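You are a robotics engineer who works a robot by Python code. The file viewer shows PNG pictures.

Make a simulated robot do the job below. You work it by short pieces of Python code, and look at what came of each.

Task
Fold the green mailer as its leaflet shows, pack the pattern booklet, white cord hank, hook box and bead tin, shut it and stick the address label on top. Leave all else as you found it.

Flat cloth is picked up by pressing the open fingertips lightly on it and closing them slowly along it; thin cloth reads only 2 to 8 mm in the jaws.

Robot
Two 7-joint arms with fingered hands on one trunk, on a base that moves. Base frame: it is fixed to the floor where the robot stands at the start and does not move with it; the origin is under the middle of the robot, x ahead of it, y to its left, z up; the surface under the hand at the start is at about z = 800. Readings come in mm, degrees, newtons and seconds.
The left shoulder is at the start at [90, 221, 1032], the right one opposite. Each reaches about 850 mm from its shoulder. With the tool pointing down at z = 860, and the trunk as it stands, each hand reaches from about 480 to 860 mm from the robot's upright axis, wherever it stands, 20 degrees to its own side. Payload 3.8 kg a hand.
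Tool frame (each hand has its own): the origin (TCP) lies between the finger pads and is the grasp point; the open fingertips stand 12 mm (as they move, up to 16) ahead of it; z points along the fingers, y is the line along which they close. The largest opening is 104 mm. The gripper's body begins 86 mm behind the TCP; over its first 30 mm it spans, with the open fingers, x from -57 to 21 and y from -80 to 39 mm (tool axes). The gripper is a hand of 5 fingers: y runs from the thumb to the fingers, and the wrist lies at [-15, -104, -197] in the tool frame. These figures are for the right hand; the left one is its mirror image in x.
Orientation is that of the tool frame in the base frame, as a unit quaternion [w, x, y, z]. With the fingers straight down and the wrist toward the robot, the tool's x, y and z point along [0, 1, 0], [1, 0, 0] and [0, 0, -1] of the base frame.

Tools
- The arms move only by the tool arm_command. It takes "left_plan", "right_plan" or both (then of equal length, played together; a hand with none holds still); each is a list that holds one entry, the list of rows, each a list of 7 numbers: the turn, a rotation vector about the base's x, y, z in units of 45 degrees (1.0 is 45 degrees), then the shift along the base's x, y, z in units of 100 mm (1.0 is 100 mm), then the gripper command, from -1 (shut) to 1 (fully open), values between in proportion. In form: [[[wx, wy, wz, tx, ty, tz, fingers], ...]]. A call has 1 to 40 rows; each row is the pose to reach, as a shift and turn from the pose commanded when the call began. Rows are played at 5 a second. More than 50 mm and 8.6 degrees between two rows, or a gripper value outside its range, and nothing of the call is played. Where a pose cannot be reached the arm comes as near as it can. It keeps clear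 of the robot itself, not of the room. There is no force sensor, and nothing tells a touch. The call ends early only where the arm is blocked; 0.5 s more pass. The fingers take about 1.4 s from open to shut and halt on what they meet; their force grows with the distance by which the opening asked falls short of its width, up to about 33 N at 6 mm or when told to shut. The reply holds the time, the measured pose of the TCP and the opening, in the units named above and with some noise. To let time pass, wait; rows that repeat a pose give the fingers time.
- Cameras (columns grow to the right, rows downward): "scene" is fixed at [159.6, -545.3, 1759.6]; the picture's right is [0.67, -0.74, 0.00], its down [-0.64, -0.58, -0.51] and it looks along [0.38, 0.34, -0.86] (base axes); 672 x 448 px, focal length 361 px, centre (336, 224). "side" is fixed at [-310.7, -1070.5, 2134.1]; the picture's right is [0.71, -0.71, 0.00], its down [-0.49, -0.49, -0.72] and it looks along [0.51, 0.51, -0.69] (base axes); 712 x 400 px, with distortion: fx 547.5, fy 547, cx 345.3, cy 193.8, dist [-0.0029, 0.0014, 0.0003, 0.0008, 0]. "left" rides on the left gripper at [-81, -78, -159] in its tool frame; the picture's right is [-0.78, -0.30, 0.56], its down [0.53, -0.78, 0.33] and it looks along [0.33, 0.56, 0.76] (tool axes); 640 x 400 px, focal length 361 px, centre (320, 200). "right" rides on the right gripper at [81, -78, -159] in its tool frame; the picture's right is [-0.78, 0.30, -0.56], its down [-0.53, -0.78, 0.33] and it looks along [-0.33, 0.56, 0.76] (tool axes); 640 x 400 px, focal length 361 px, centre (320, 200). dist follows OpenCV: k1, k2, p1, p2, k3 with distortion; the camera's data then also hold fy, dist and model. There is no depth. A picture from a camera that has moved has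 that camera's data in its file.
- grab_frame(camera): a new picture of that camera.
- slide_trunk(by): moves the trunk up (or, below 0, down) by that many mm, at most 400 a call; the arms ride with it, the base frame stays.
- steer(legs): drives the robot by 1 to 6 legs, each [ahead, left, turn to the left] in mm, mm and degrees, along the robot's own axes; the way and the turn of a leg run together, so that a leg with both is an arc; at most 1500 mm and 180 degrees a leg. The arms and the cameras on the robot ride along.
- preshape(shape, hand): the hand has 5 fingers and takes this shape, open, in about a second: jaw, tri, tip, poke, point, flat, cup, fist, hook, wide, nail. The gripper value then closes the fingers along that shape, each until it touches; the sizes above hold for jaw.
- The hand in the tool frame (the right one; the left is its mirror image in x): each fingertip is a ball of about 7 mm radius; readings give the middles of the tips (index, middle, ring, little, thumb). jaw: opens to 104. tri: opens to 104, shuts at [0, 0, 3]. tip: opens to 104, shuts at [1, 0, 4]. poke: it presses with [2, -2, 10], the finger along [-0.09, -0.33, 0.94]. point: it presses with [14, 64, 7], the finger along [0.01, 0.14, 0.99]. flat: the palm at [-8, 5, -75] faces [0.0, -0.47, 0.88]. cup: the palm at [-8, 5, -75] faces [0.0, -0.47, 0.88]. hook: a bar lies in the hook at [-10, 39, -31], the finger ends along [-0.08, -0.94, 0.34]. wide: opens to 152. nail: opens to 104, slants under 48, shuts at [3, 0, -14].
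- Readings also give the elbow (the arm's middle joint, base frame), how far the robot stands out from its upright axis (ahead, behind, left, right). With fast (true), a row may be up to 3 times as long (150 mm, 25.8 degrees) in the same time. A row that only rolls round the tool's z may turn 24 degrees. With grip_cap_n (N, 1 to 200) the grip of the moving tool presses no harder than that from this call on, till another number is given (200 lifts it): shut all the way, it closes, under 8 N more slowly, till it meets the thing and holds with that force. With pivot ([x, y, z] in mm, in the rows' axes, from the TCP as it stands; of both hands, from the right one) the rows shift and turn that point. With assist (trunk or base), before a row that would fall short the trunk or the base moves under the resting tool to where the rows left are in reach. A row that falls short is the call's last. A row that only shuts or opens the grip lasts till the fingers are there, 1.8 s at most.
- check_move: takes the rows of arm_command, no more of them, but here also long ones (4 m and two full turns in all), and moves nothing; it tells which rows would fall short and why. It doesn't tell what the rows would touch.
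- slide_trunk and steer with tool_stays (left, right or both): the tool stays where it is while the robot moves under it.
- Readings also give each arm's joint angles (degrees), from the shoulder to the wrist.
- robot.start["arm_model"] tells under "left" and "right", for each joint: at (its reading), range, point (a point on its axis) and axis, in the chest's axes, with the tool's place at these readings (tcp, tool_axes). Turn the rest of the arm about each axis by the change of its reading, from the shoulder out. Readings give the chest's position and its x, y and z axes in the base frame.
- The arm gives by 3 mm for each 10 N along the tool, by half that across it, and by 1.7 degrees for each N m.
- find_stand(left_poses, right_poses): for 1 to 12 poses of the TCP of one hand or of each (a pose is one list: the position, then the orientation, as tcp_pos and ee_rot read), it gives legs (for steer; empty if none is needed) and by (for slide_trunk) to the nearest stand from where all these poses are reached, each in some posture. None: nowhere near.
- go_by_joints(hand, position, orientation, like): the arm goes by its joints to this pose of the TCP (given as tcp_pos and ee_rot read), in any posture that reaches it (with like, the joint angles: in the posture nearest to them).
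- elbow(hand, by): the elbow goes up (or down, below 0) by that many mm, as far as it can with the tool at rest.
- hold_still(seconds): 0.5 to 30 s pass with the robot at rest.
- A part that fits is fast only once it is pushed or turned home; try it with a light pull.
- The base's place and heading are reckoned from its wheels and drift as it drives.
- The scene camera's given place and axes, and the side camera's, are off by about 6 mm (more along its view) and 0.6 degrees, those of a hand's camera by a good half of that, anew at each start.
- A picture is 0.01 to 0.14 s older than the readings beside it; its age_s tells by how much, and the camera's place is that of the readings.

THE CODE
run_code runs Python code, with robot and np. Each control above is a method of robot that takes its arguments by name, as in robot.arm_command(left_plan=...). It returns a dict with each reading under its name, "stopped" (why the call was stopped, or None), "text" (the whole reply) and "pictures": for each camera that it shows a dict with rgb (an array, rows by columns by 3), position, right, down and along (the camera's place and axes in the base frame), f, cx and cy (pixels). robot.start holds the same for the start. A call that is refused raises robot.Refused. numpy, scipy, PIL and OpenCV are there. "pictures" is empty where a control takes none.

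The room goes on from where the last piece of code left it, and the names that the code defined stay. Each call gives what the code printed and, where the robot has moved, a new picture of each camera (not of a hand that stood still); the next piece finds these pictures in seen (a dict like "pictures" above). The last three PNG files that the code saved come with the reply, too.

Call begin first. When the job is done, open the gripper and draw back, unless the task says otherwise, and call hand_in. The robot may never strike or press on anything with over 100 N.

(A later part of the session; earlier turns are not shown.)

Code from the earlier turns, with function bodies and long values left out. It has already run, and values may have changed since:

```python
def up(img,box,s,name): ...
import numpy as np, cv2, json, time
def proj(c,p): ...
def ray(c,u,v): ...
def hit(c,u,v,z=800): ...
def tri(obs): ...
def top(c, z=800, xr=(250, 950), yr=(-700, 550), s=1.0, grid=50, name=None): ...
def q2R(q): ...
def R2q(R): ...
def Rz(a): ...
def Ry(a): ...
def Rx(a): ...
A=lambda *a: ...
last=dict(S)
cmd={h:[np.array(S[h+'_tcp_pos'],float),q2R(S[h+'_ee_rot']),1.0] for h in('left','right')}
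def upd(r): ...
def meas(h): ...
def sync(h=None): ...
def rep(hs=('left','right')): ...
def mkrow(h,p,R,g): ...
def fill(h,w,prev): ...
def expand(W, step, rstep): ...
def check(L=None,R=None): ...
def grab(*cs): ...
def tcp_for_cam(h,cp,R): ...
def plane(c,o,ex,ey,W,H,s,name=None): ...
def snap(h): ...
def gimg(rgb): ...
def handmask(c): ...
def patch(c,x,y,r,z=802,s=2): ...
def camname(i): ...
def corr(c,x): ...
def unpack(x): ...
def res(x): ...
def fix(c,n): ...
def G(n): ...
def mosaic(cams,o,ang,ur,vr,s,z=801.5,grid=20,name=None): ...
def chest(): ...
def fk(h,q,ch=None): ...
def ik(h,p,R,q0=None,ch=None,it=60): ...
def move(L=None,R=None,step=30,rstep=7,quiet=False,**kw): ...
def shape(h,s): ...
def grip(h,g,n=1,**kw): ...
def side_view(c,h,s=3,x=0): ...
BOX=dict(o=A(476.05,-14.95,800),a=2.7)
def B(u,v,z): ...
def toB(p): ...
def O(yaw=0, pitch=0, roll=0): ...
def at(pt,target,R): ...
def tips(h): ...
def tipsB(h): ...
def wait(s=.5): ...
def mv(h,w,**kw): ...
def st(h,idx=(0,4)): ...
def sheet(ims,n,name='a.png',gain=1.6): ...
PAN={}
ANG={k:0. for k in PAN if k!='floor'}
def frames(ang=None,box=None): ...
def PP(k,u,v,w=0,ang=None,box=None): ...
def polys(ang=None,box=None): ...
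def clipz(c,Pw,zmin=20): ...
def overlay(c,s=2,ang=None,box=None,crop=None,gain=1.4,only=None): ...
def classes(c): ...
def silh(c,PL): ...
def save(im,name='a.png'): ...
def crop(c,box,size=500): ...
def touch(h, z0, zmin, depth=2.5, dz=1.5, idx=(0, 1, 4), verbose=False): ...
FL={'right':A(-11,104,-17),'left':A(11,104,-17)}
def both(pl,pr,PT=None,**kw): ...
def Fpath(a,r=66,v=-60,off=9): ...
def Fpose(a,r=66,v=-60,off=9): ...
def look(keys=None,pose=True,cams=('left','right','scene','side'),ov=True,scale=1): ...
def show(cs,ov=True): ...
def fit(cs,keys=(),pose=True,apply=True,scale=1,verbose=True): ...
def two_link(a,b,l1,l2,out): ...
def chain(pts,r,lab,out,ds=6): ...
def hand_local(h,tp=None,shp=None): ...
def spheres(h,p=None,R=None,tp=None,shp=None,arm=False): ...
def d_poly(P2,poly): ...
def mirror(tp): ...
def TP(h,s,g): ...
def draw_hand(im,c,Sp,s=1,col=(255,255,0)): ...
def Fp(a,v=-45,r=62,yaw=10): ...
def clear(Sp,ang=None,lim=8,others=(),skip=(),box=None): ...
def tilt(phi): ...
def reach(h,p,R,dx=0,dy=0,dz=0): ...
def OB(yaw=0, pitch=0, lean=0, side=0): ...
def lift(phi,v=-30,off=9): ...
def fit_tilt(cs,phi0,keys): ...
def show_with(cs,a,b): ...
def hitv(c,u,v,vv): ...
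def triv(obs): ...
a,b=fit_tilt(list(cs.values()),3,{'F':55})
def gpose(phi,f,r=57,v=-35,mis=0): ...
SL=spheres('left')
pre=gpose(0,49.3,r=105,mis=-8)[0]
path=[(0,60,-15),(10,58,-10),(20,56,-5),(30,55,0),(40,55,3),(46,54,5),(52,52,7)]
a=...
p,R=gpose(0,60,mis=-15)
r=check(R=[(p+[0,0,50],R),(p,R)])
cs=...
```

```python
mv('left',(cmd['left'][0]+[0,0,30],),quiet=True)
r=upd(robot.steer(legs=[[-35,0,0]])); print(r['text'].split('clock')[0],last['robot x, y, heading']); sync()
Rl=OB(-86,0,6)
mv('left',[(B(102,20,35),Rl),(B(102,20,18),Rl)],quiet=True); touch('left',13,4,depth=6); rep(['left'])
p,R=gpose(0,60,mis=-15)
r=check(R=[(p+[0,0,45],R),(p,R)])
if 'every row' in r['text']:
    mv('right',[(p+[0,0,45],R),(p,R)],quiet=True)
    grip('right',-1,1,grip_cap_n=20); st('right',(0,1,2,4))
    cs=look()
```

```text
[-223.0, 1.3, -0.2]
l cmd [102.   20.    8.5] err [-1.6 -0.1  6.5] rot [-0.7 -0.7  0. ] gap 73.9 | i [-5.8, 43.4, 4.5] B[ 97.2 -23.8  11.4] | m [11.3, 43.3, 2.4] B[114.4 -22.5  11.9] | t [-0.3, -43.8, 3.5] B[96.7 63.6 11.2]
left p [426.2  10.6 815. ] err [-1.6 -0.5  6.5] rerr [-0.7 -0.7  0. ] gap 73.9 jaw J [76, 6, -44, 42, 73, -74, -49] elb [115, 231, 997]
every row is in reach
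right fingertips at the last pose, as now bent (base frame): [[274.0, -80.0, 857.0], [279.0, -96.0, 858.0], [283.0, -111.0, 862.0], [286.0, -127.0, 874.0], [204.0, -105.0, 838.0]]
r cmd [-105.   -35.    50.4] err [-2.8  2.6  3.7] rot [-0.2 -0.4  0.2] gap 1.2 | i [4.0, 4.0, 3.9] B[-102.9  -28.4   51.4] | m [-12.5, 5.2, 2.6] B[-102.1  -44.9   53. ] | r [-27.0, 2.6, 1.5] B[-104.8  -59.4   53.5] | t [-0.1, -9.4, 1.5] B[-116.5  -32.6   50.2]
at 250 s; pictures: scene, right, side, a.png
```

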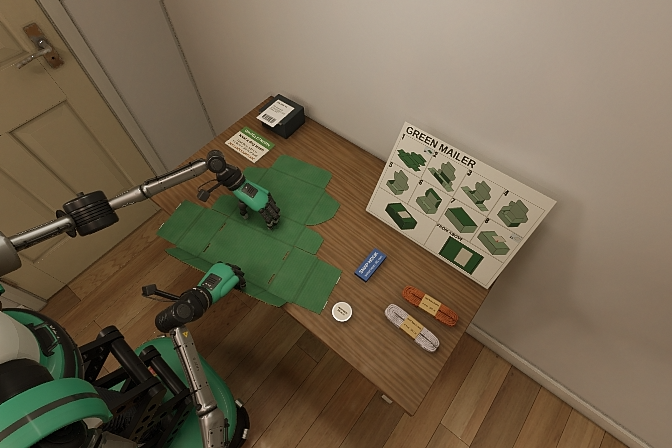

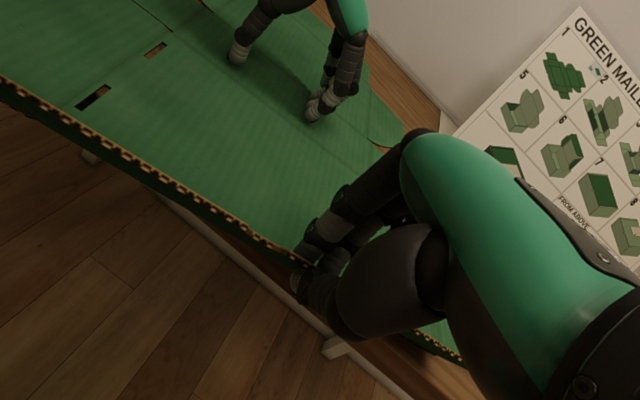

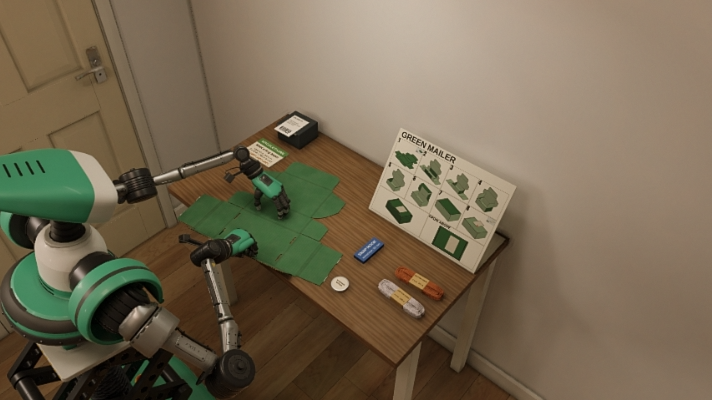

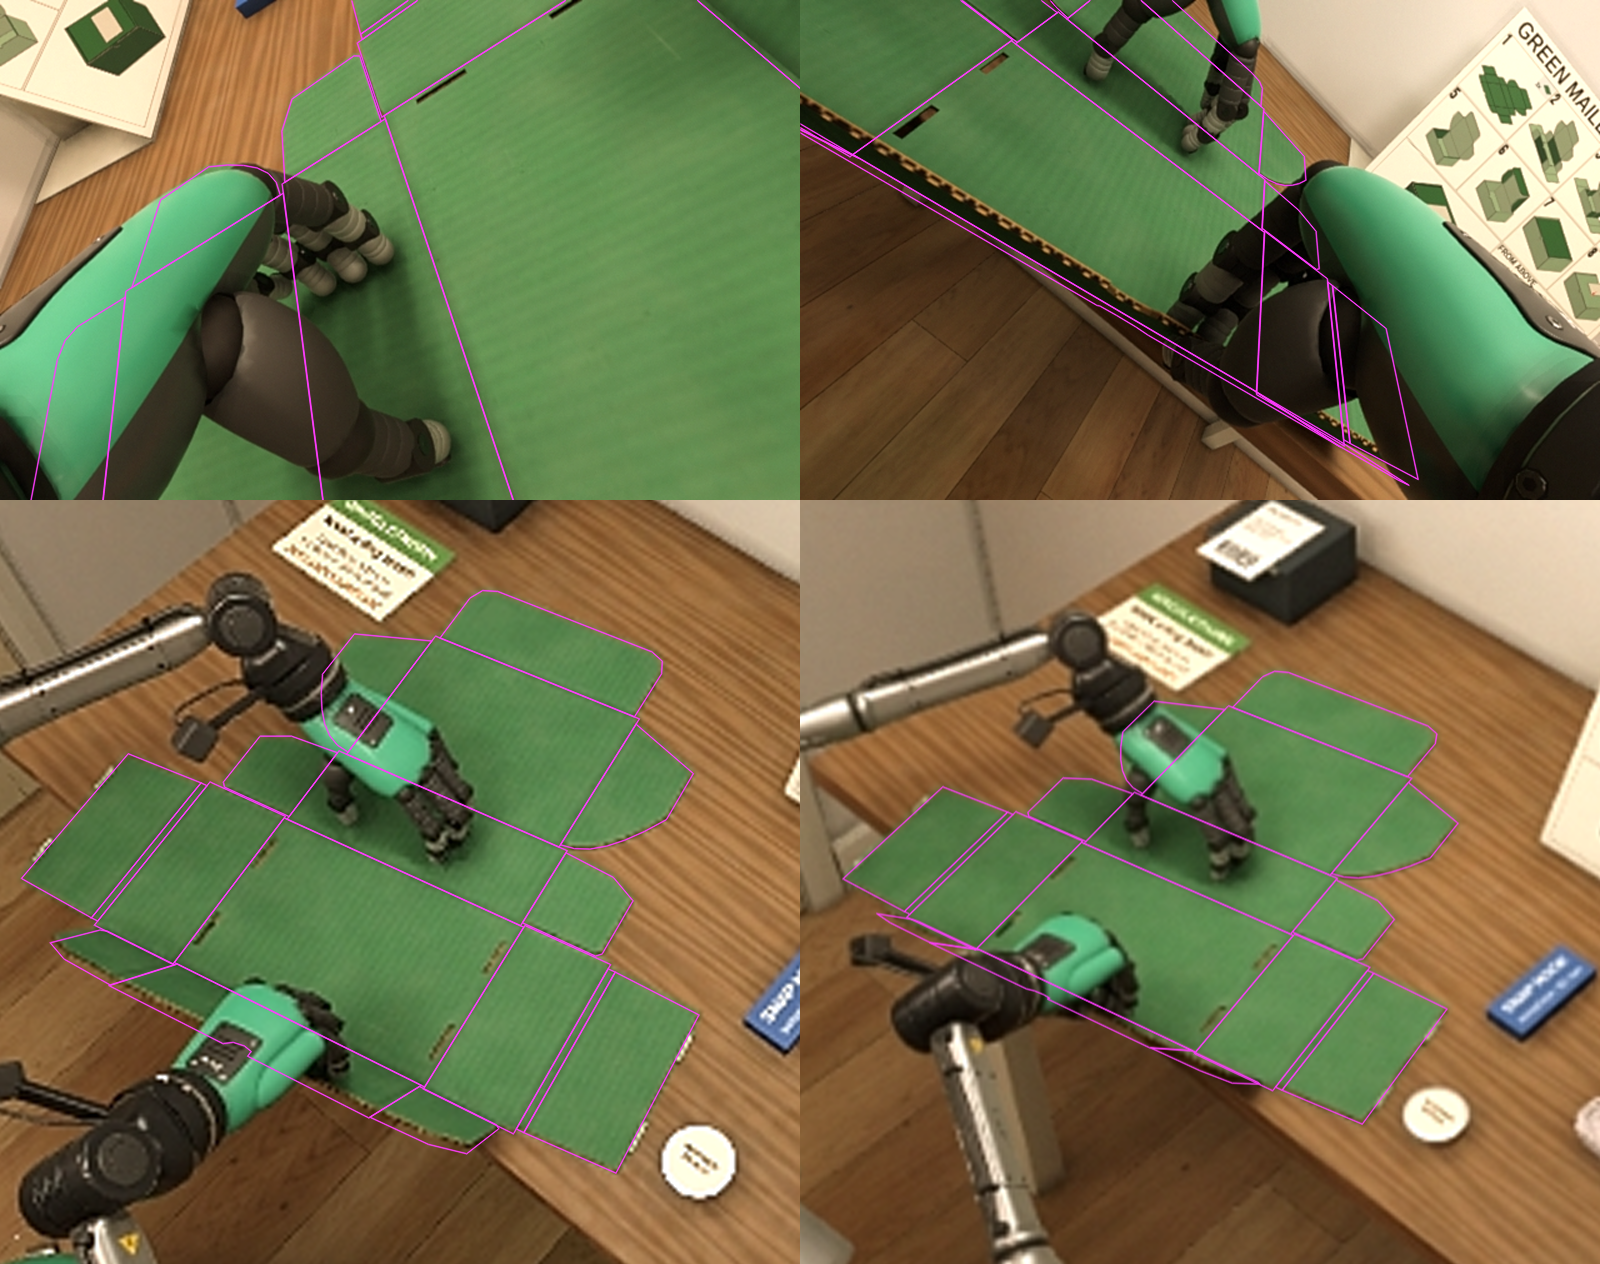

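```python
PH=np.array(path)
def gp(phi): return gpose(phi,np.interp(phi,PH[:,0],PH[:,1]),r=59,mis=np.interp(phi,PH[:,0],PH[:,2]))
mv('right',[gp(a) for a in range(3,31,3)],quiet=True); st('right'); st('left')
cs={n:G(n) for n in ('left','right','scene','side')}
a,b=fit_tilt(list(cs.values()),30,{'F':55})
if a['K']>24:
    mv('right',[gp(a) for a in range(33,52,3)],quiet=True); st('right'); st('left')
    cs={n:G(n) for n in ('left','right','scene','side')}
    a,b=fit_tilt(list(cs.values()),50,{'F':53})
show_with(cs,a,b)
```

```text
r cmd [-61.1 -35.  136.3] err [-3.5  2.2  0.2] rot [-0.1 -0.4 -0. ] gap 0.4 | i [5.5, 2.7, 4.0] B[-61.6 -27.3 132.7] | t [-0.1, -8.5, 1.3] B[-73.  -32.9 134.4]
l cmd [102.   20.    8.5] err [-2.2 -1.7  7.4] rot [-0.8 -1.   0. ] gap 74.7 | i [-5.8, 43.4, 4.5] B[ 96.7 -25.4  12.4] | t [-0.3, -43.8, 3.5] B[96.1 61.9 12. ]
[29.1 69.1]
r cmd [ -6.2 -35.  177.3] err [-2.5  0.3  2.4] rot [ 0.2 -0.3  0.2] gap 0.1 | i [6.9, 2.1, 4.2] B[ -7.1 -27.8 175.3] | t [0.7, -9.8, 1.9] B[-18.6 -34.  178.9]
l cmd [102.   20.    8.5] err [-1.9 -1.7  7.2] rot [-0.8 -1.   0.2] gap 74.8 | i [-5.8, 43.4, 4.5] B[ 97.1 -25.4  12.2] | t [-0.3, -43.8, 3.5] B[96.4 61.9 11.8]
[49.4 48.8]
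at 254 s; pictures: scene, right, side, a.png
```

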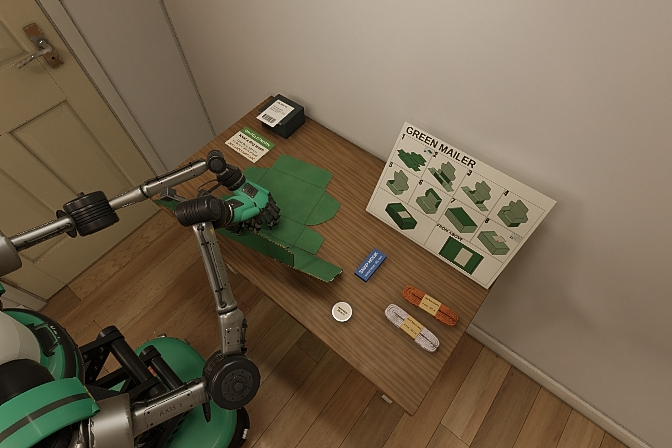

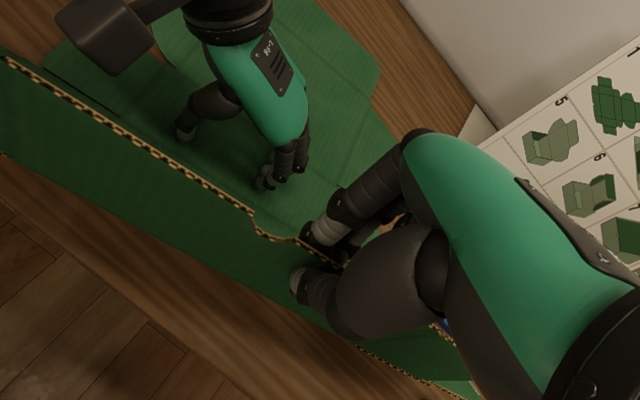

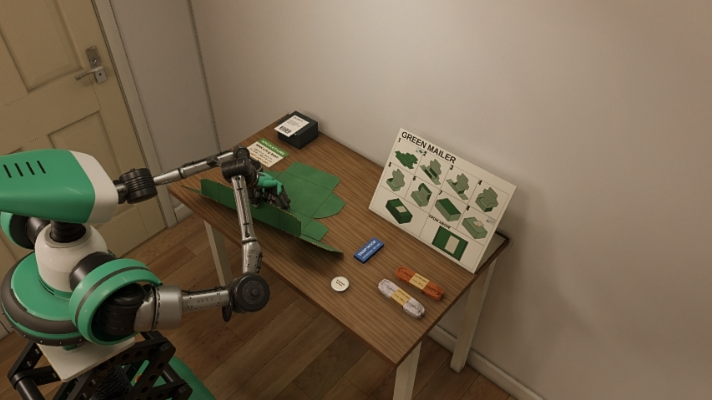

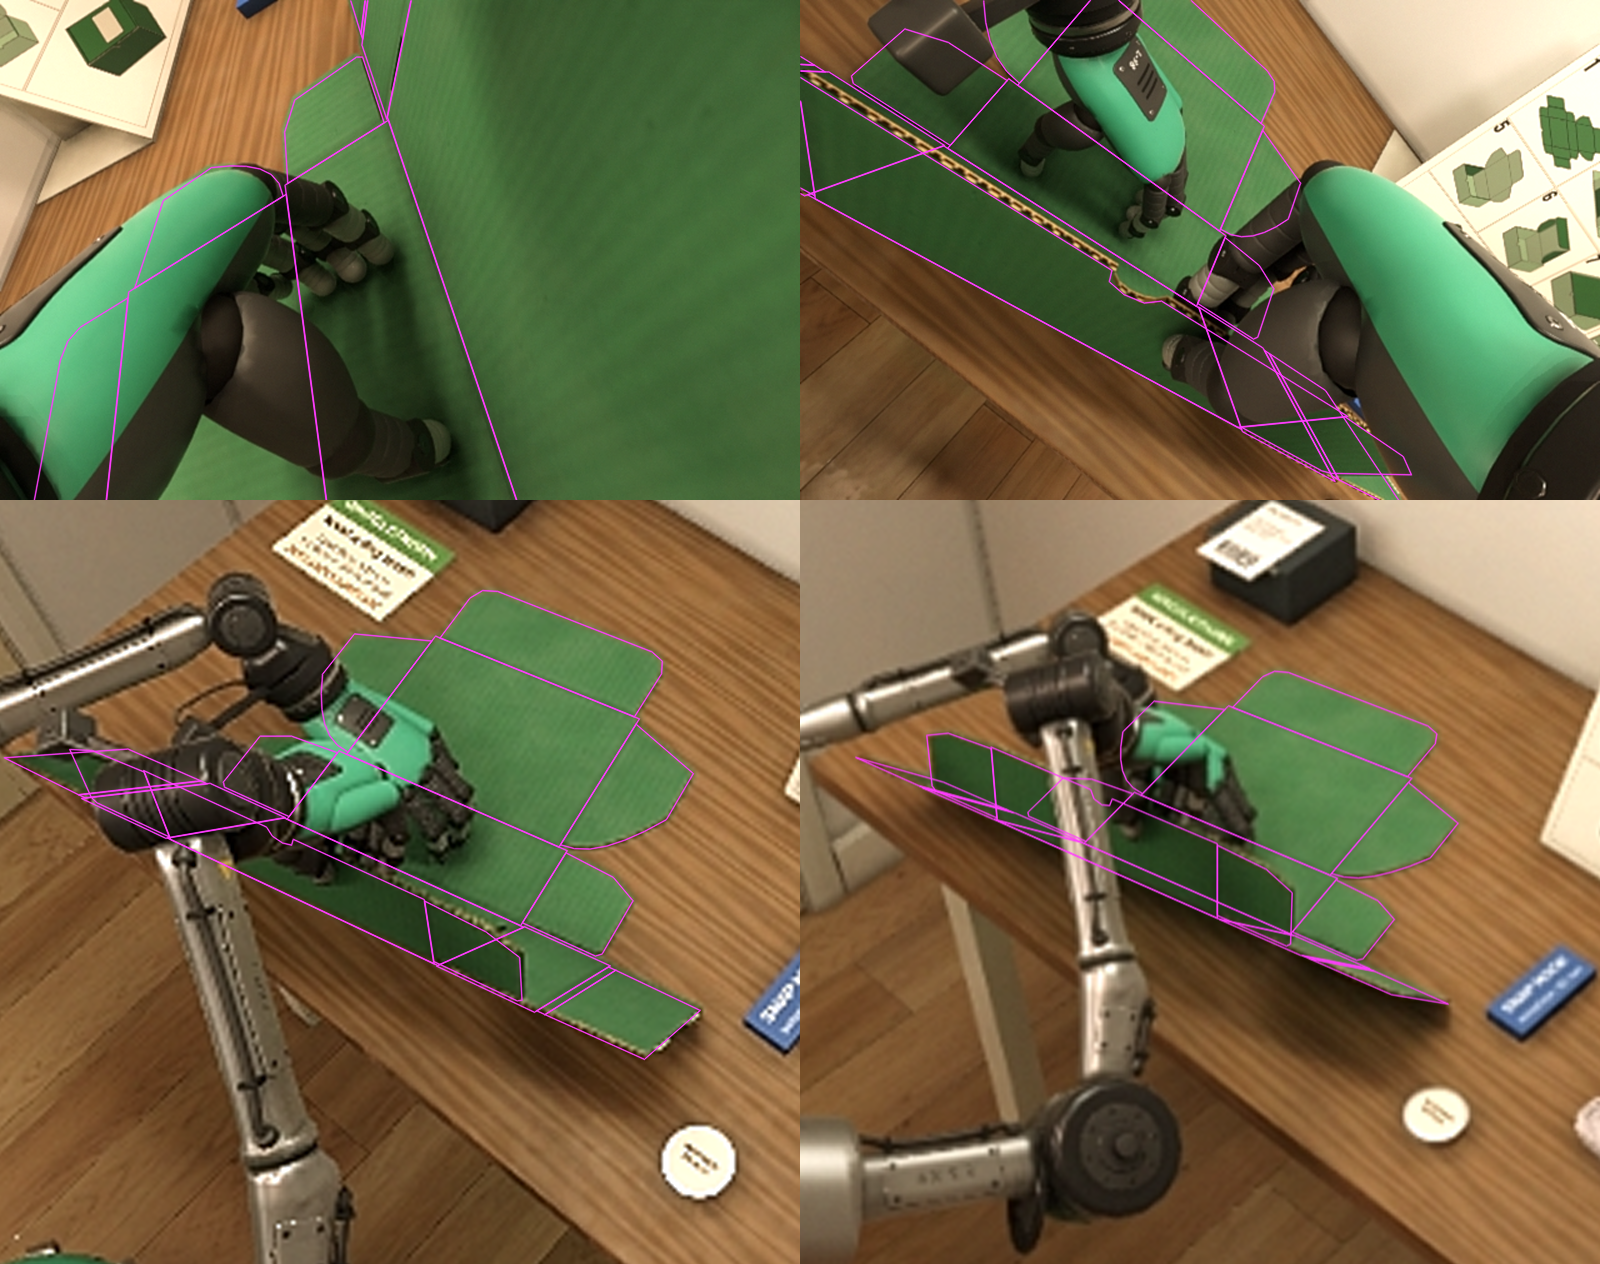

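```python
mv('right',[gp(a) for a in range(48,26,-3)],quiet=True)
pl,Rl=cmd['left'][:2]
w=[(pl+[0,0,25],Rl),(B(125,150,110),Rl),(B(125,260,150),OB(-80))]
for p,R in w: print(reach('left',p,R),clear(spheres('left',p,R),{'K':27,'F':55},box=tilt(27),others=[spheres('right')]))
mv('left',w,quiet=True)
mv('right',[gp(a) for a in range(24,-1,-3)],quiet=True); st('right')
ANG['F']=60; ANG['K']=20
cs=look(['K','lid','F'])
```

```text
ok[85, 11, -69, 42, 96, -68, -47] 
ok[89, 30, -66, 56, 102, -78, -48] 
ok[88, 50, -63, 73, 103, -78, -45] 
r cmd [-106.   -35.    52.1] err [-1.3  1.   2.2] rot [ 0.1 -0.3  0.1] gap 0.1 | i [4.5, 1.9, 3.2] B[-104.7  -29.5   51.7] | t [0.0, -10.5, 3.1] B[-116.6  -34.    48.5]
fit o [332.1 -38.3 800. ] a 14.31 {'K': 18.7, 'lid': -1.7, 'F': 59.6}
at 261 s; pictures: scene, right, left, side, a.png
```

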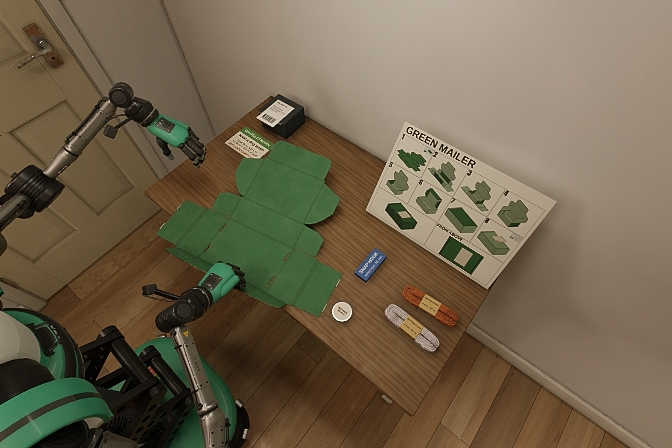

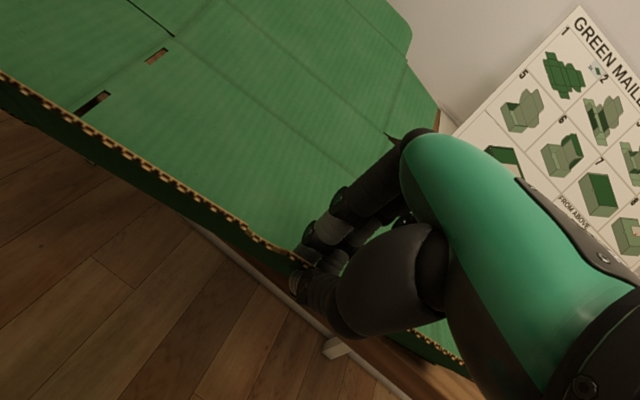

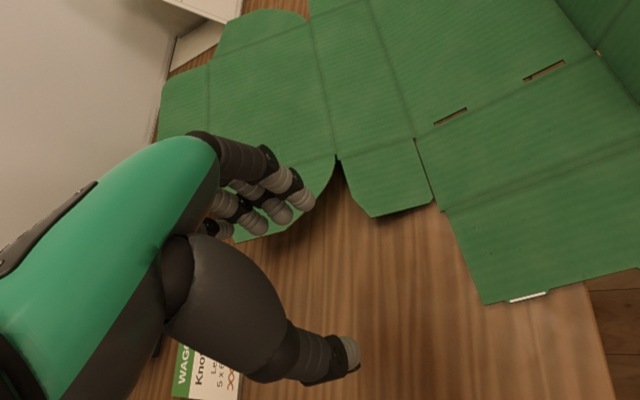

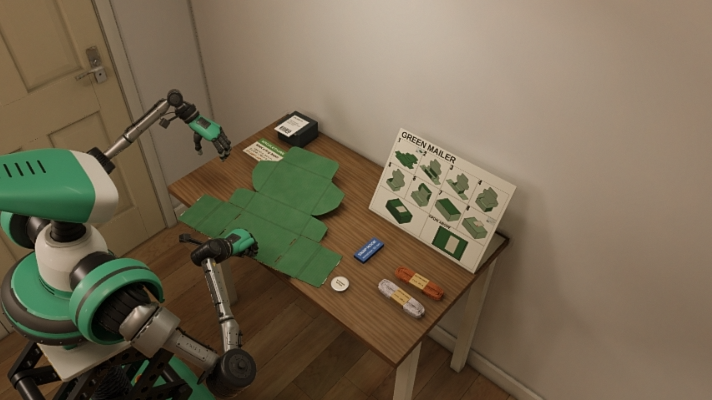

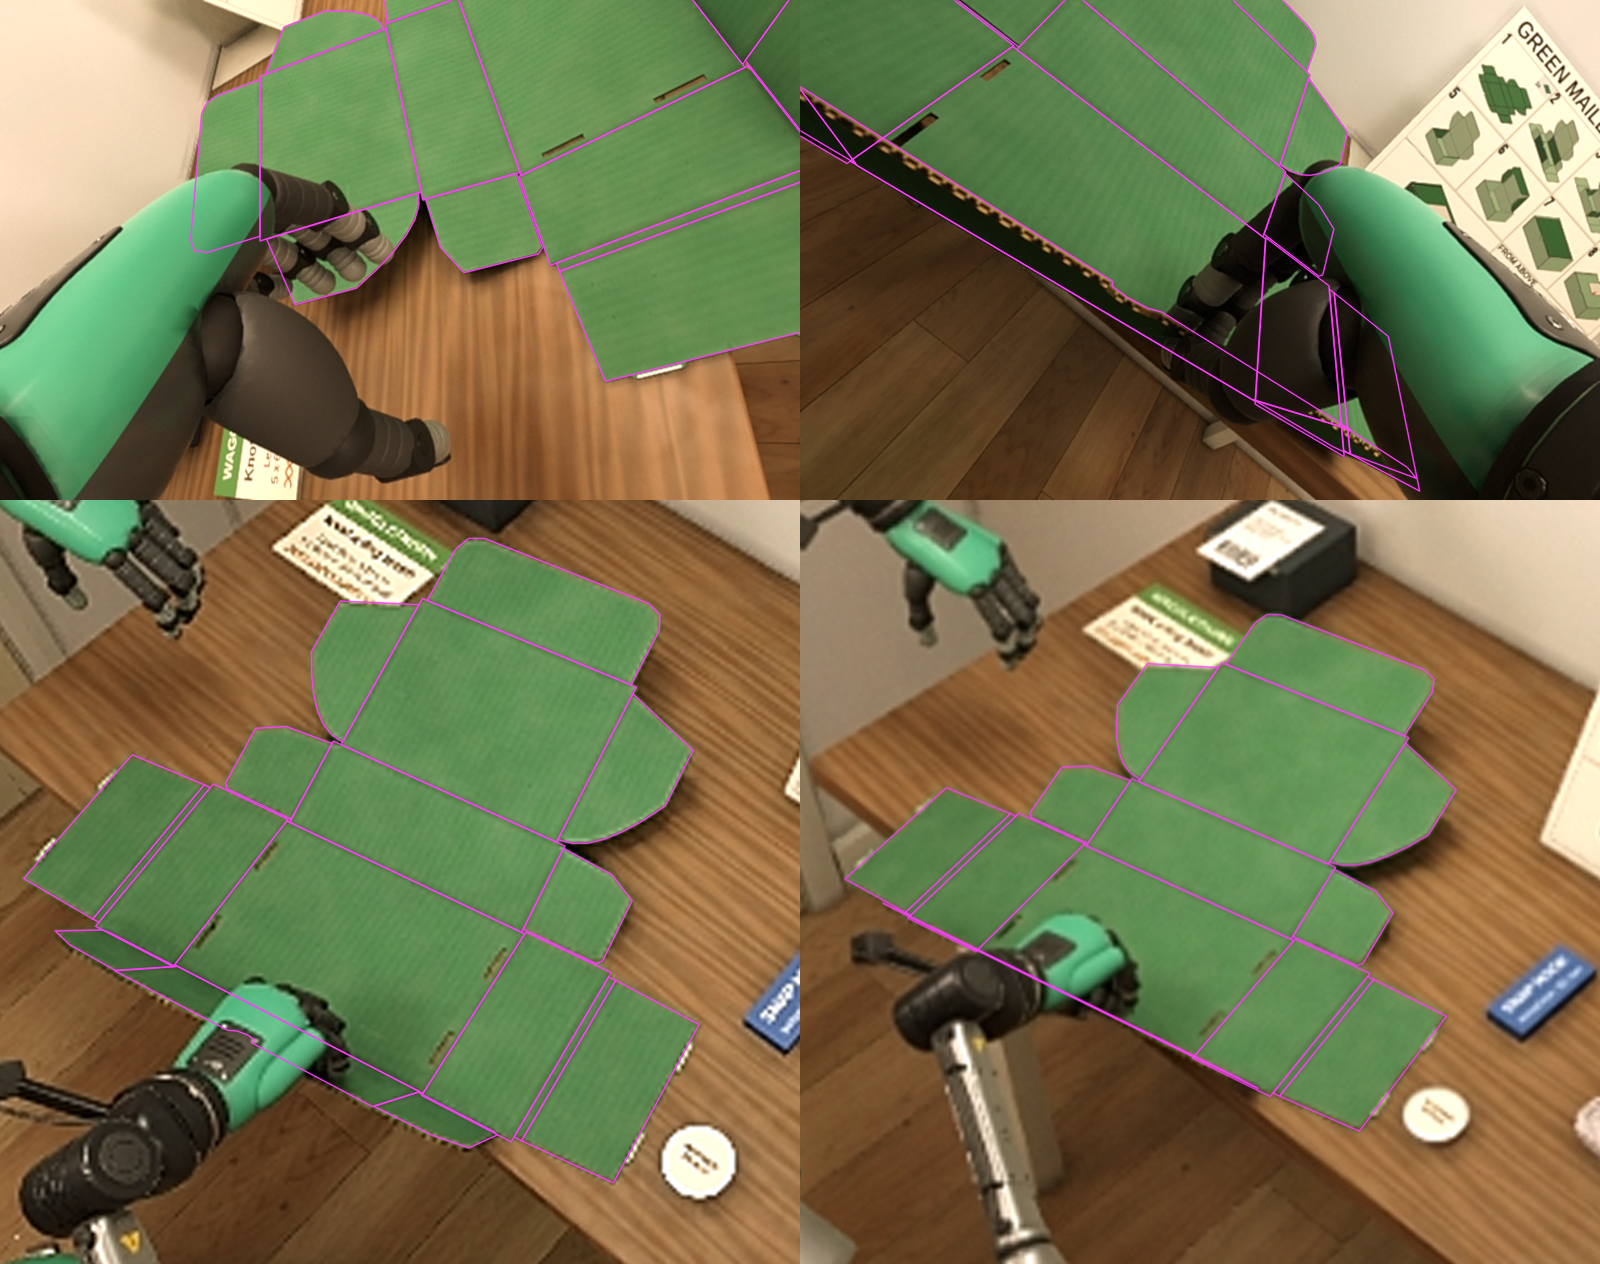

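```python
def sdist(Sp,k,ang=None,labs=None):
    T=frames(ang)[k]; Lc=(Sp[:,:3]-T[1])@T[0]; d=np.hypot(d_poly(Lc[:,:2],PAN[k][3]),Lc[:,2])-Sp[:,3]-.8
    if labs is not None: d=d[np.isin(Sp[:,4],labs)]
    return d.min()
def snug(h,k,ang,uv,R,pt,tp,shp,side=-1,gap=0,labs=None):
    # move the hand along the panel's normal, from outside, until it just touches
    for w in np.arange(45,0,-1.):
        p=at(pt,PP(k,uv[0],uv[1],side*w,ang=ang),R)
        if sdist(spheres(h,p,R,tp,shp),k,ang,labs)<=gap: break
    return p
PT={'right':A(14.8,63.7,0),'left':A(-14.8,63.7,0)}
tpL=TP('left','point',1)
def kang(t): 
    s=min(1,(t-18.7)/25); return {'K':t,'lid':-1.7+7*s,'dL':6*s,'F':72}
def kpose(t):
    R=OB(np.interp(t,[20,60,100],[-65,-85,-95]),np.interp(t,[20,50],[42,55]))
    return snug('left','dL',kang(t),(248,152),R,PT['left'],tpL,'point'),R
pr,Rr=PP('F',-76.5-59,-35,0,ang={'F':72}),OB(0,22)
print('right',reach('right',pr,Rr)); SR=spheres('right',pr,Rr)
for t in (18.7,30,45,60,80,100,115,125,135):
    p,R=kpose(t); print(t,reach('left',p,R),clear(spheres('left',p,R,tpL,'point',arm=True),kang(t),others=[SR],lim=10),'||',clear(SR,kang(t),skip=['F'],lim=20))
```

```text
right ok[65, 61, -77, 139, 9, -65, 74]
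18.7 NO5[68, 16, -7, 17, 100, -63, -102] index-dL-:-0 thumb-table:-8 || 
30 NO1[73, 17, -5, 11, 101, -70, -104] index-dL-:-0 || 
45 ok[67, 24, -27, 28, 128, -73, -98] index-dL-:-1 || 
60 ok[64, 27, -25, 38, 129, -78, -93] index-dL-:-0 || 
80 ok[53, 34, -24, 60, 132, -75, -85] index-dL-:-0 thumb-dL-:10 || 
100 ok[44, 39, -22, 74, 134, -74, -83] index-dL-:-0 thumb-dL-:10 || 
115 ok[35, 43, -20, 85, 137, -69, -84] index-dL-:-0 thumb-dL-:9 || 
125 ok[29, 45, -19, 91, 138, -67, -86] index-dL-:-0 thumb-dL-:8 || 
135 ok[22, 44, -17, 94, 137, -66, -88] index-dL-:-0 thumb-dL-:8 || index-lid+:1 middle-lid+:-1 ring-lid+:1 little-lid+:4 palm-lid+:-2 index-tuck+:1 middle-tuck+:-0 ring-tuck+:1 little-tuck+:3 palm-tuck+:-2
at 261 s; pictures: none, as the robot has not moved
```

```python
grip('right',0,1,grip_cap_n=200)
p,R=cmd['right'][:2]
mv('right',(p+[0,0,75],R),quiet=True)
shape('right','flat'); shape('left','point')
ANG['F']=50
cs=look(['K','F'])
def kang(t): 
    s=min(1,(t-18.7)/25); return {'K':t,'lid':-1.7+7*s,'dL':6*s}
def kpose(t):
    R=OB(np.interp(t,[20,35,65,100],[-52,-60,-80,-95]),np.interp(t,[20,50],[30,55]))
    return snug('left','dL',kang(t),(248,155),R,PT['left'],tpL,'point'),R
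Rr=OB(12,-8); pr=at(FL['right'],B(28,25,0),Rr)
print('right',reach('right',pr,Rr)); SR=spheres('right',pr+[0,0,9],Rr,arm=True)
for t in (18.7,30,45,60,80,100,115,125,135):
    p,R=kpose(t); print(t,reach('left',p,R),clear(spheres('left',p,R,arm=True),kang(t),others=[SR],lim=10),'||',clear(SR,kang(t),skip=['floor'],lim=20))
```

```text
fit o [347.9 -36.4 800. ] a 16.7 {'K': -0.9, 'F': 69.8}
right ok[80, 41, -83, 111, 53, -67, 44]
18.7 ok[60, 38, -51, 57, 112, -29, -61] index-dL-:-5 thumb-table:2 || thumb-F+:14 middle-table:5
30 ok[56, 37, -38, 59, 119, -36, -73] index-dL-:-4 || thumb-F+:14 middle-table:5
45 ok[52, 35, -29, 59, 131, -48, -88] index-dL-:-4 thumb-dL-:9 || thumb-F+:14 middle-table:5
60 ok[52, 33, -23, 58, 130, -61, -88] index-dL-:-2 || thumb-F+:14 middle-table:5
80 ok[48, 37, -22, 67, 132, -67, -84] index-dL-:-0 || thumb-F+:14 middle-table:5
100 ok[44, 39, -22, 75, 134, -72, -83] index-dL-:1 || thumb-F+:14 middle-table:5
115 ok[34, 44, -20, 86, 137, -67, -84] index-dL-:2 || thumb-F+:14 middle-table:5
125 ok[28, 45, -19, 91, 138, -64, -86] index-dL-:2 || thumb-F+:14 ring-K+:20 ring-lid+:18 little-lid+:15 wrist-lid+:17 wrist-tuck+:-17 arm-tuck+:4 middle-table:5
135 ok[22, 46, -18, 94, 138, -63, -89] index-dL-:3 || thumb-F+:14 index-K+:15 middle-K+:9 ring-K+:6 little-K+:8 index-lid+:8 middle-lid+:6 ring-lid+:3 little-lid+:-3 thumb-lid+:17 palm-lid+:-4 wrist-lid+:-10 palm-tuck+:6 wrist-tuck-:-40 cam-tuck+:-10 arm-tuck-:-20 middle-table:5
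at 267 s; pictures: scene, right, left, side, a.png
```

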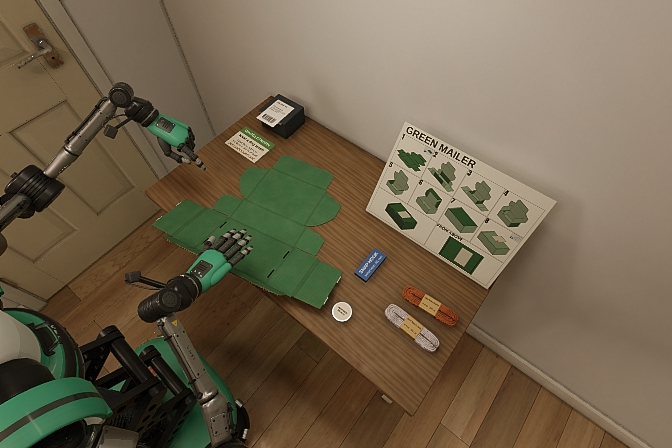

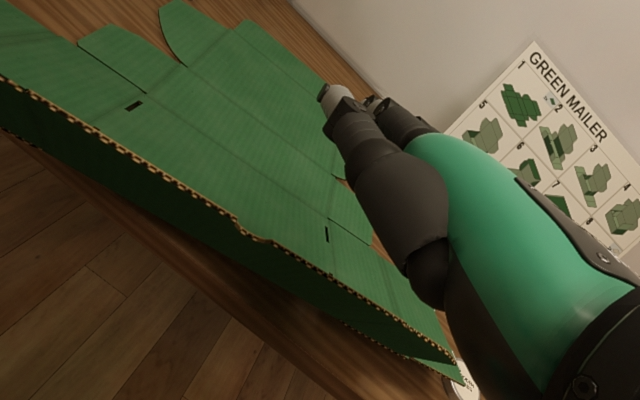

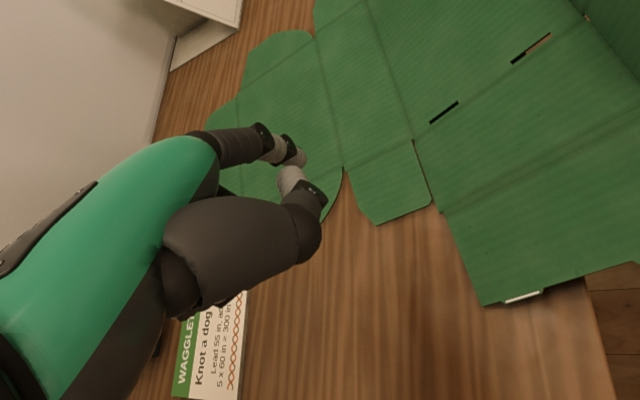

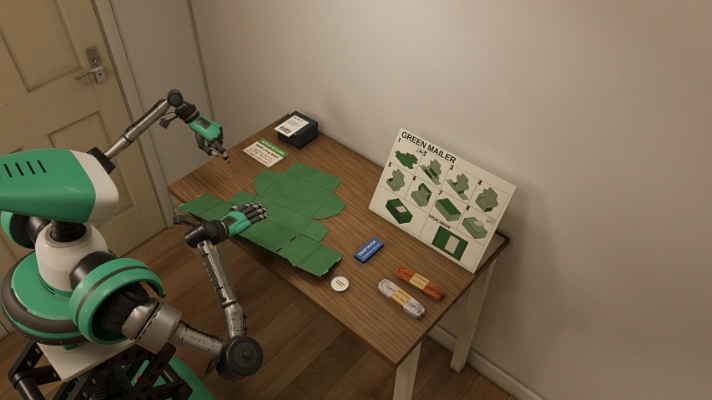

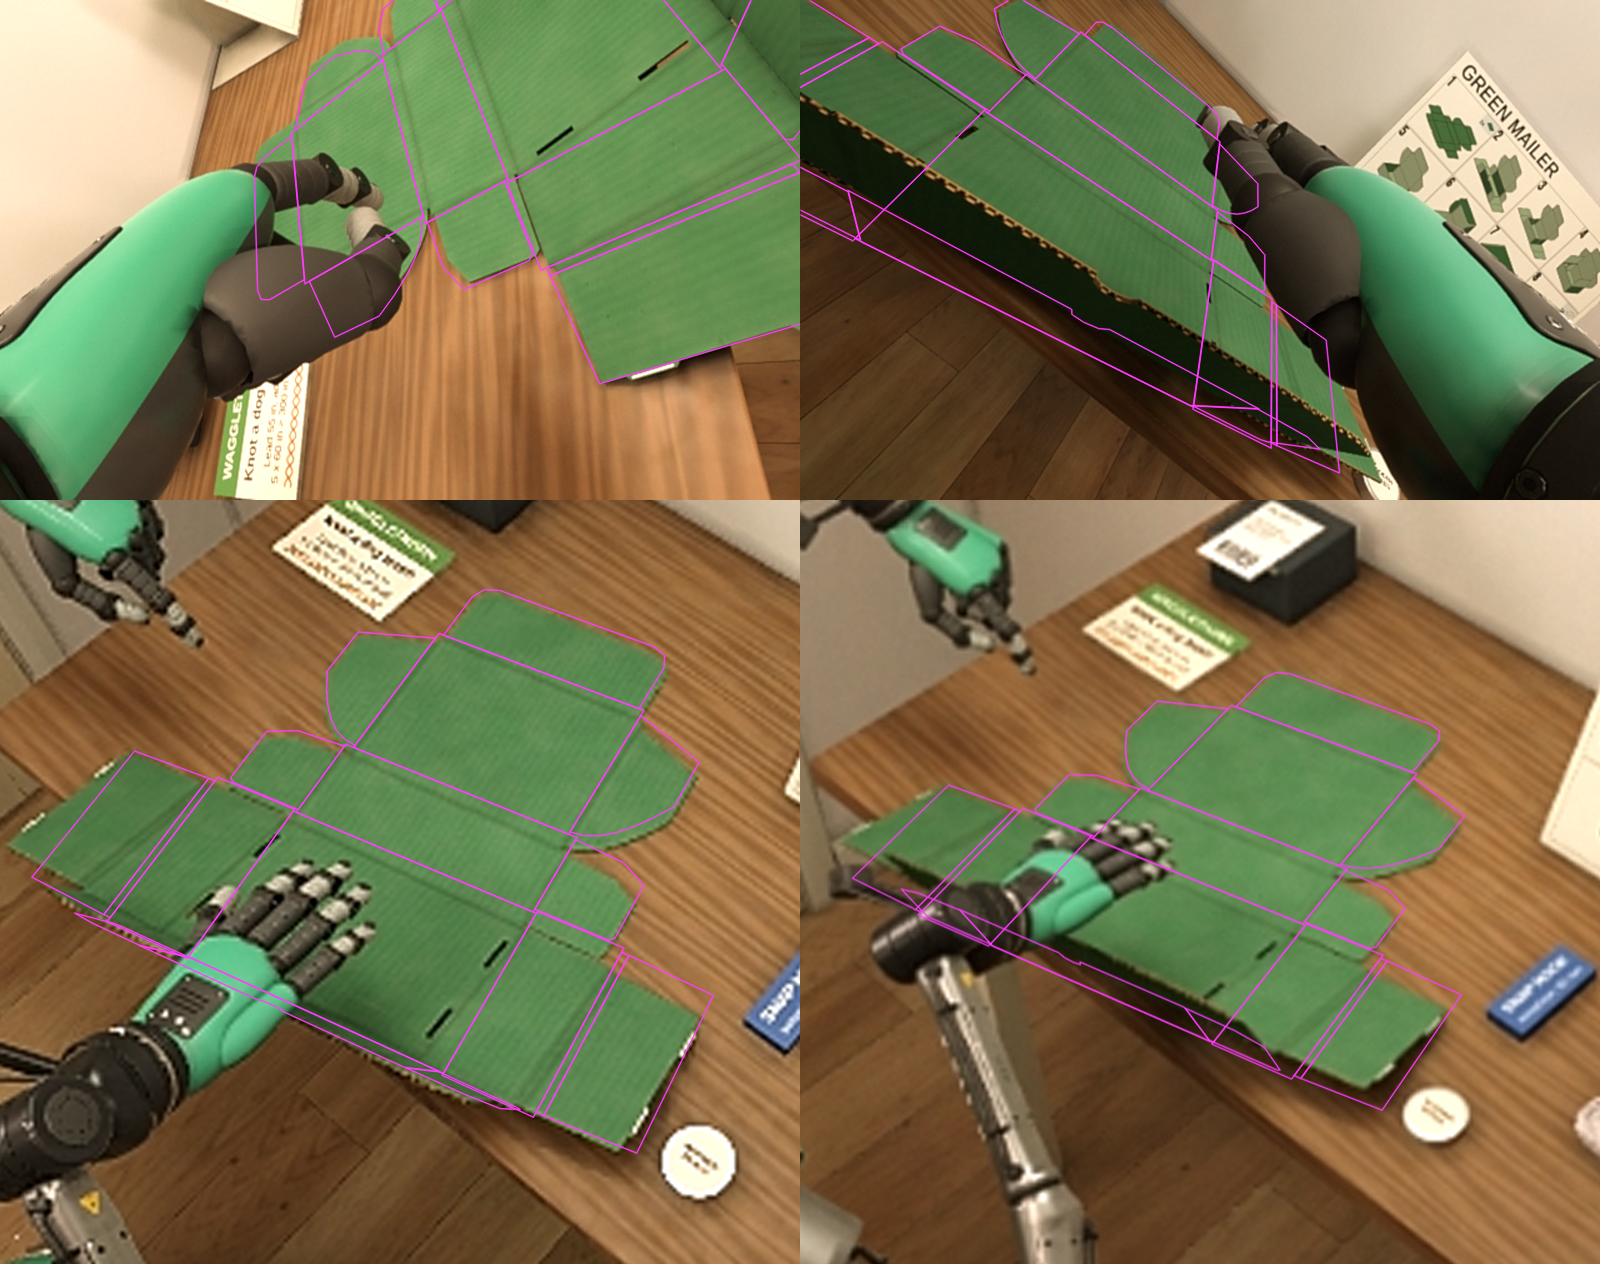

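```python
BOX.update(o=A(332.1,-38.3,800),a=14.31); ANG.update(F=49,K=19,lid=-1.7)
Rr=OB(15,2); tp=B(10,20,0); pr=at(FL['right'],tp,Rr)
print('right',reach('right',pr,Rr)); SR=spheres('right',pr+[0,0,7],Rr,arm=True)
for t in (19,125,135): print(t,clear(SR,kang(t),skip=['floor'],lim=20))
for z,phi in((70,19),(33,19),(20,10)): print(z,clear(spheres('right',pr+[0,0,z],Rr),{'K':19},box=tilt(phi),lim=12))
```

```text
right ok[70, 50, -82, 123, 36, -60, 51]
19 thumb-F+:4 palm-F+:17 middle-table:4
125 thumb-F+:4 palm-F+:17 middle-table:4
135 thumb-F+:4 palm-F+:17 wrist-tuck+:-8 arm-tuck+:12 middle-table:4
70 thumb-F+:-8 palm-F+:5
33 index-floor+:2 middle-floor+:4 ring-floor+:5 little-floor+:12 thumb-floor+:7 index-F+:7 thumb-F+:-8 palm-F+:-14
20 index-floor+:3 middle-floor+:3 ring-floor+:4 thumb-F+:-17 palm-F+:-6
at 267 s; pictures: none, as the robot has not moved
```

```python
Rs=OB(15,-24)
for z,phi in((70,19),(33,19),(20,10),(9,0)): print(z,clear(spheres('right',at(FL['right'],B(10,20,z),Rs),Rs),{'K':19},box=tilt(phi),lim=12))
mv('right',[(cmd['right'][0]+[0,0,25],),(at(FL['right'],B(10,20,90),Rs),Rs)],quiet=True)
mv('right',[(at(FL['right'],B(10,20,z),Rs),Rs) for z in (45,30,20,12,7)],quiet=True,step=15)
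mv('right',[(at(FL['right'],B(10,20,6),Rr),Rr),(at(FL['right'],B(10,20,-3),Rr),Rr)],quiet=True,step=15); st('right',(0,1,2))
cs=look(['K','F'])
```

```text
70 
33 index-floor+:6 middle-floor+:4 ring-floor+:9
20 index-floor+:6 middle-floor+:2 ring-floor+:8
9 index-floor+:9 middle-floor+:3 ring-floor+:8 middle-table:5
r cmd [-92.7   3.9 -23.6] err [-2.6  1.   3.1] rot [ 0.6 -1.   0. ] gap 0.2 | i [11.8, 96.0, -23.8] B[-7.  40.8  8.6] | m [-11.0, 109.2, -22.4] B[11.7 22.2  7.9] | r [-33.4, 98.5, -23.7] B[ 7.1 -2.2  8.6]
fit o [335.1 -36.8 800. ] a 14.59 {'K': 17.5, 'F': 47.1}
at 272 s; pictures: scene, right, side, a.png
```

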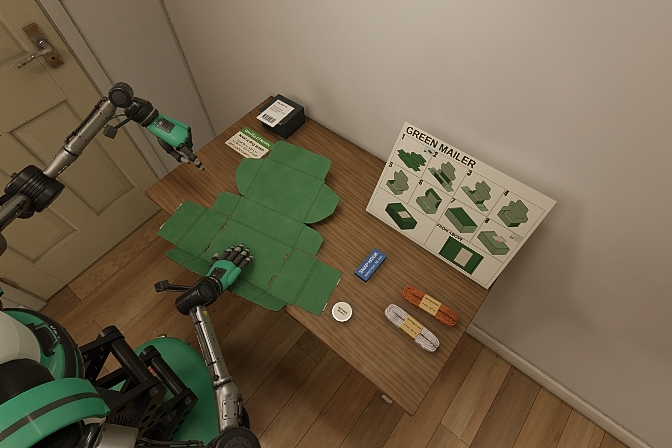

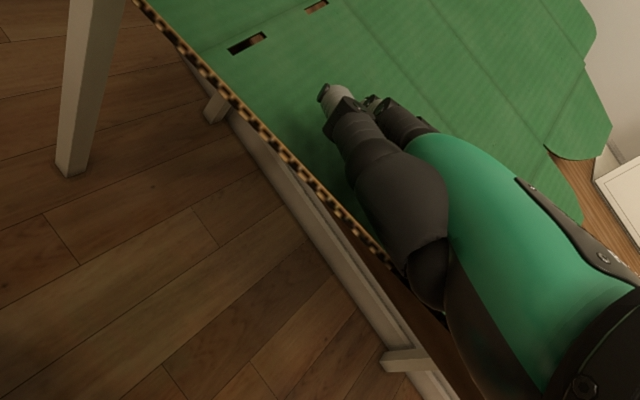

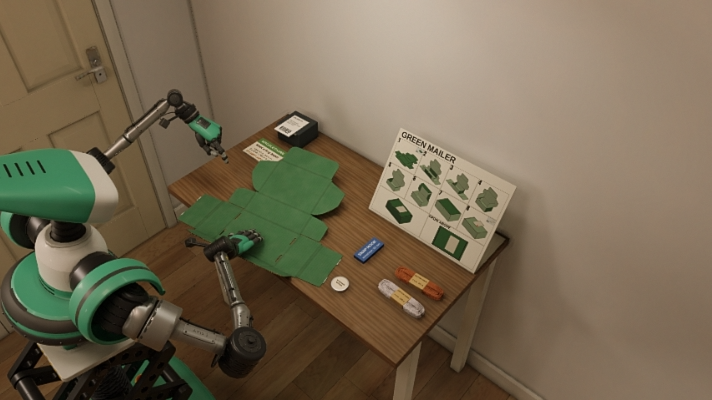

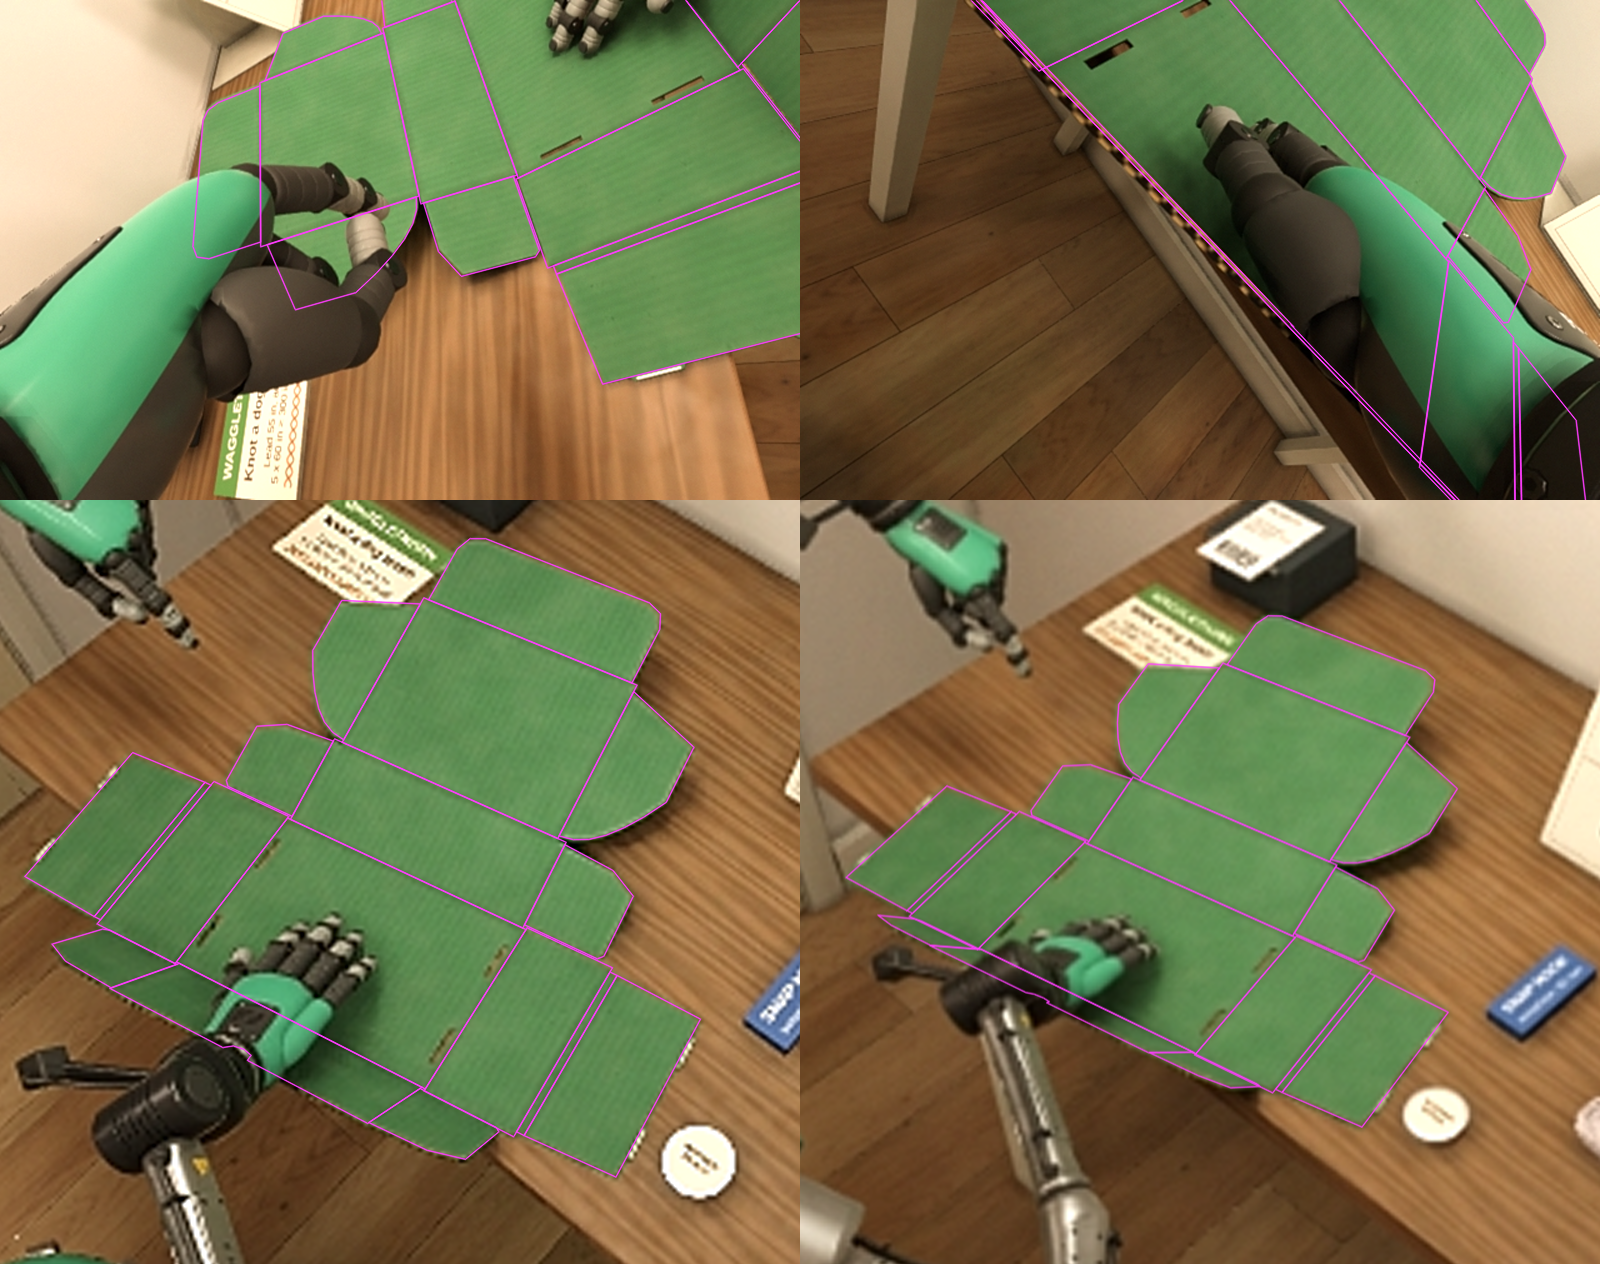

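```python
print(last['left_fingertips']); grip('left',1,2); print(last['left_fingertips'])
mv('right',(cmd['right'][0]+[0,0,-3],),quiet=True); st('right',(0,1,2))
tpL=last['left_fingertips']; PT['left']=np.array(tpL[0])
def kang(t): 
    s=min(1,(t-17.5)/25); return {'K':t,'lid':-1.7+7*s,'dL':6*s}
def kpose(t):
    R=OB(np.interp(t,[18,35,65,100],[-55,-62,-80,-95]),np.interp(t,[18,45],[30,55]))
    return snug('left','dL',kang(t),(250,157),R,PT['left'],tpL,'point'),R
p,R=kpose(17.5)
out=Rz(BOX['a']).apply([-10,40,0])
for q in (p+out+[0,0,40],p+out,p+out/2,p): print(reach('left',q,R),clear(spheres('left',q,R),lim=12), (q+R.apply(tpL[0])).round())
```

```text
[[-14.1, 62.5, 0.1], [9.9, -7.3, -57.7], [25.0, -9.0, -62.4], [37.0, -10.1, -66.5], [-18.3, 31.1, -26.9]]
[[-14.1, 62.5, 0.1], [9.9, -7.3, -57.7], [25.0, -9.0, -62.4], [37.0, -10.1, -66.5], [-18.3, 31.1, -26.9]]
r cmd [-95.9   3.6 -26.6] err [-2.6  3.1  4.6] rot [ 0.8 -1.4  0.1] gap 0.2 | i [11.7, 96.1, -25.7] B[-10.4  42.2   9.7] | m [-11.3, 107.8, -21.3] B[ 7. 23.  6.] | r [-33.1, 97.9, -25.7] B[ 2.8 -0.7  9.8]
ok[61, 43, -46, 60, 115, -39, -64] index-dL+:12 [521. 215. 853.]
ok[59, 39, -45, 53, 118, -39, -72] thumb-table:1 [521. 215. 813.]
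ok[60, 37, -45, 52, 117, -38, -71] thumb-table:1 [531. 197. 813.]
ok[62, 34, -46, 49, 115, -37, -71] index-dL-:-0 thumb-table:1 [541. 179. 813.]
at 273 s; pictures: scene, side
```

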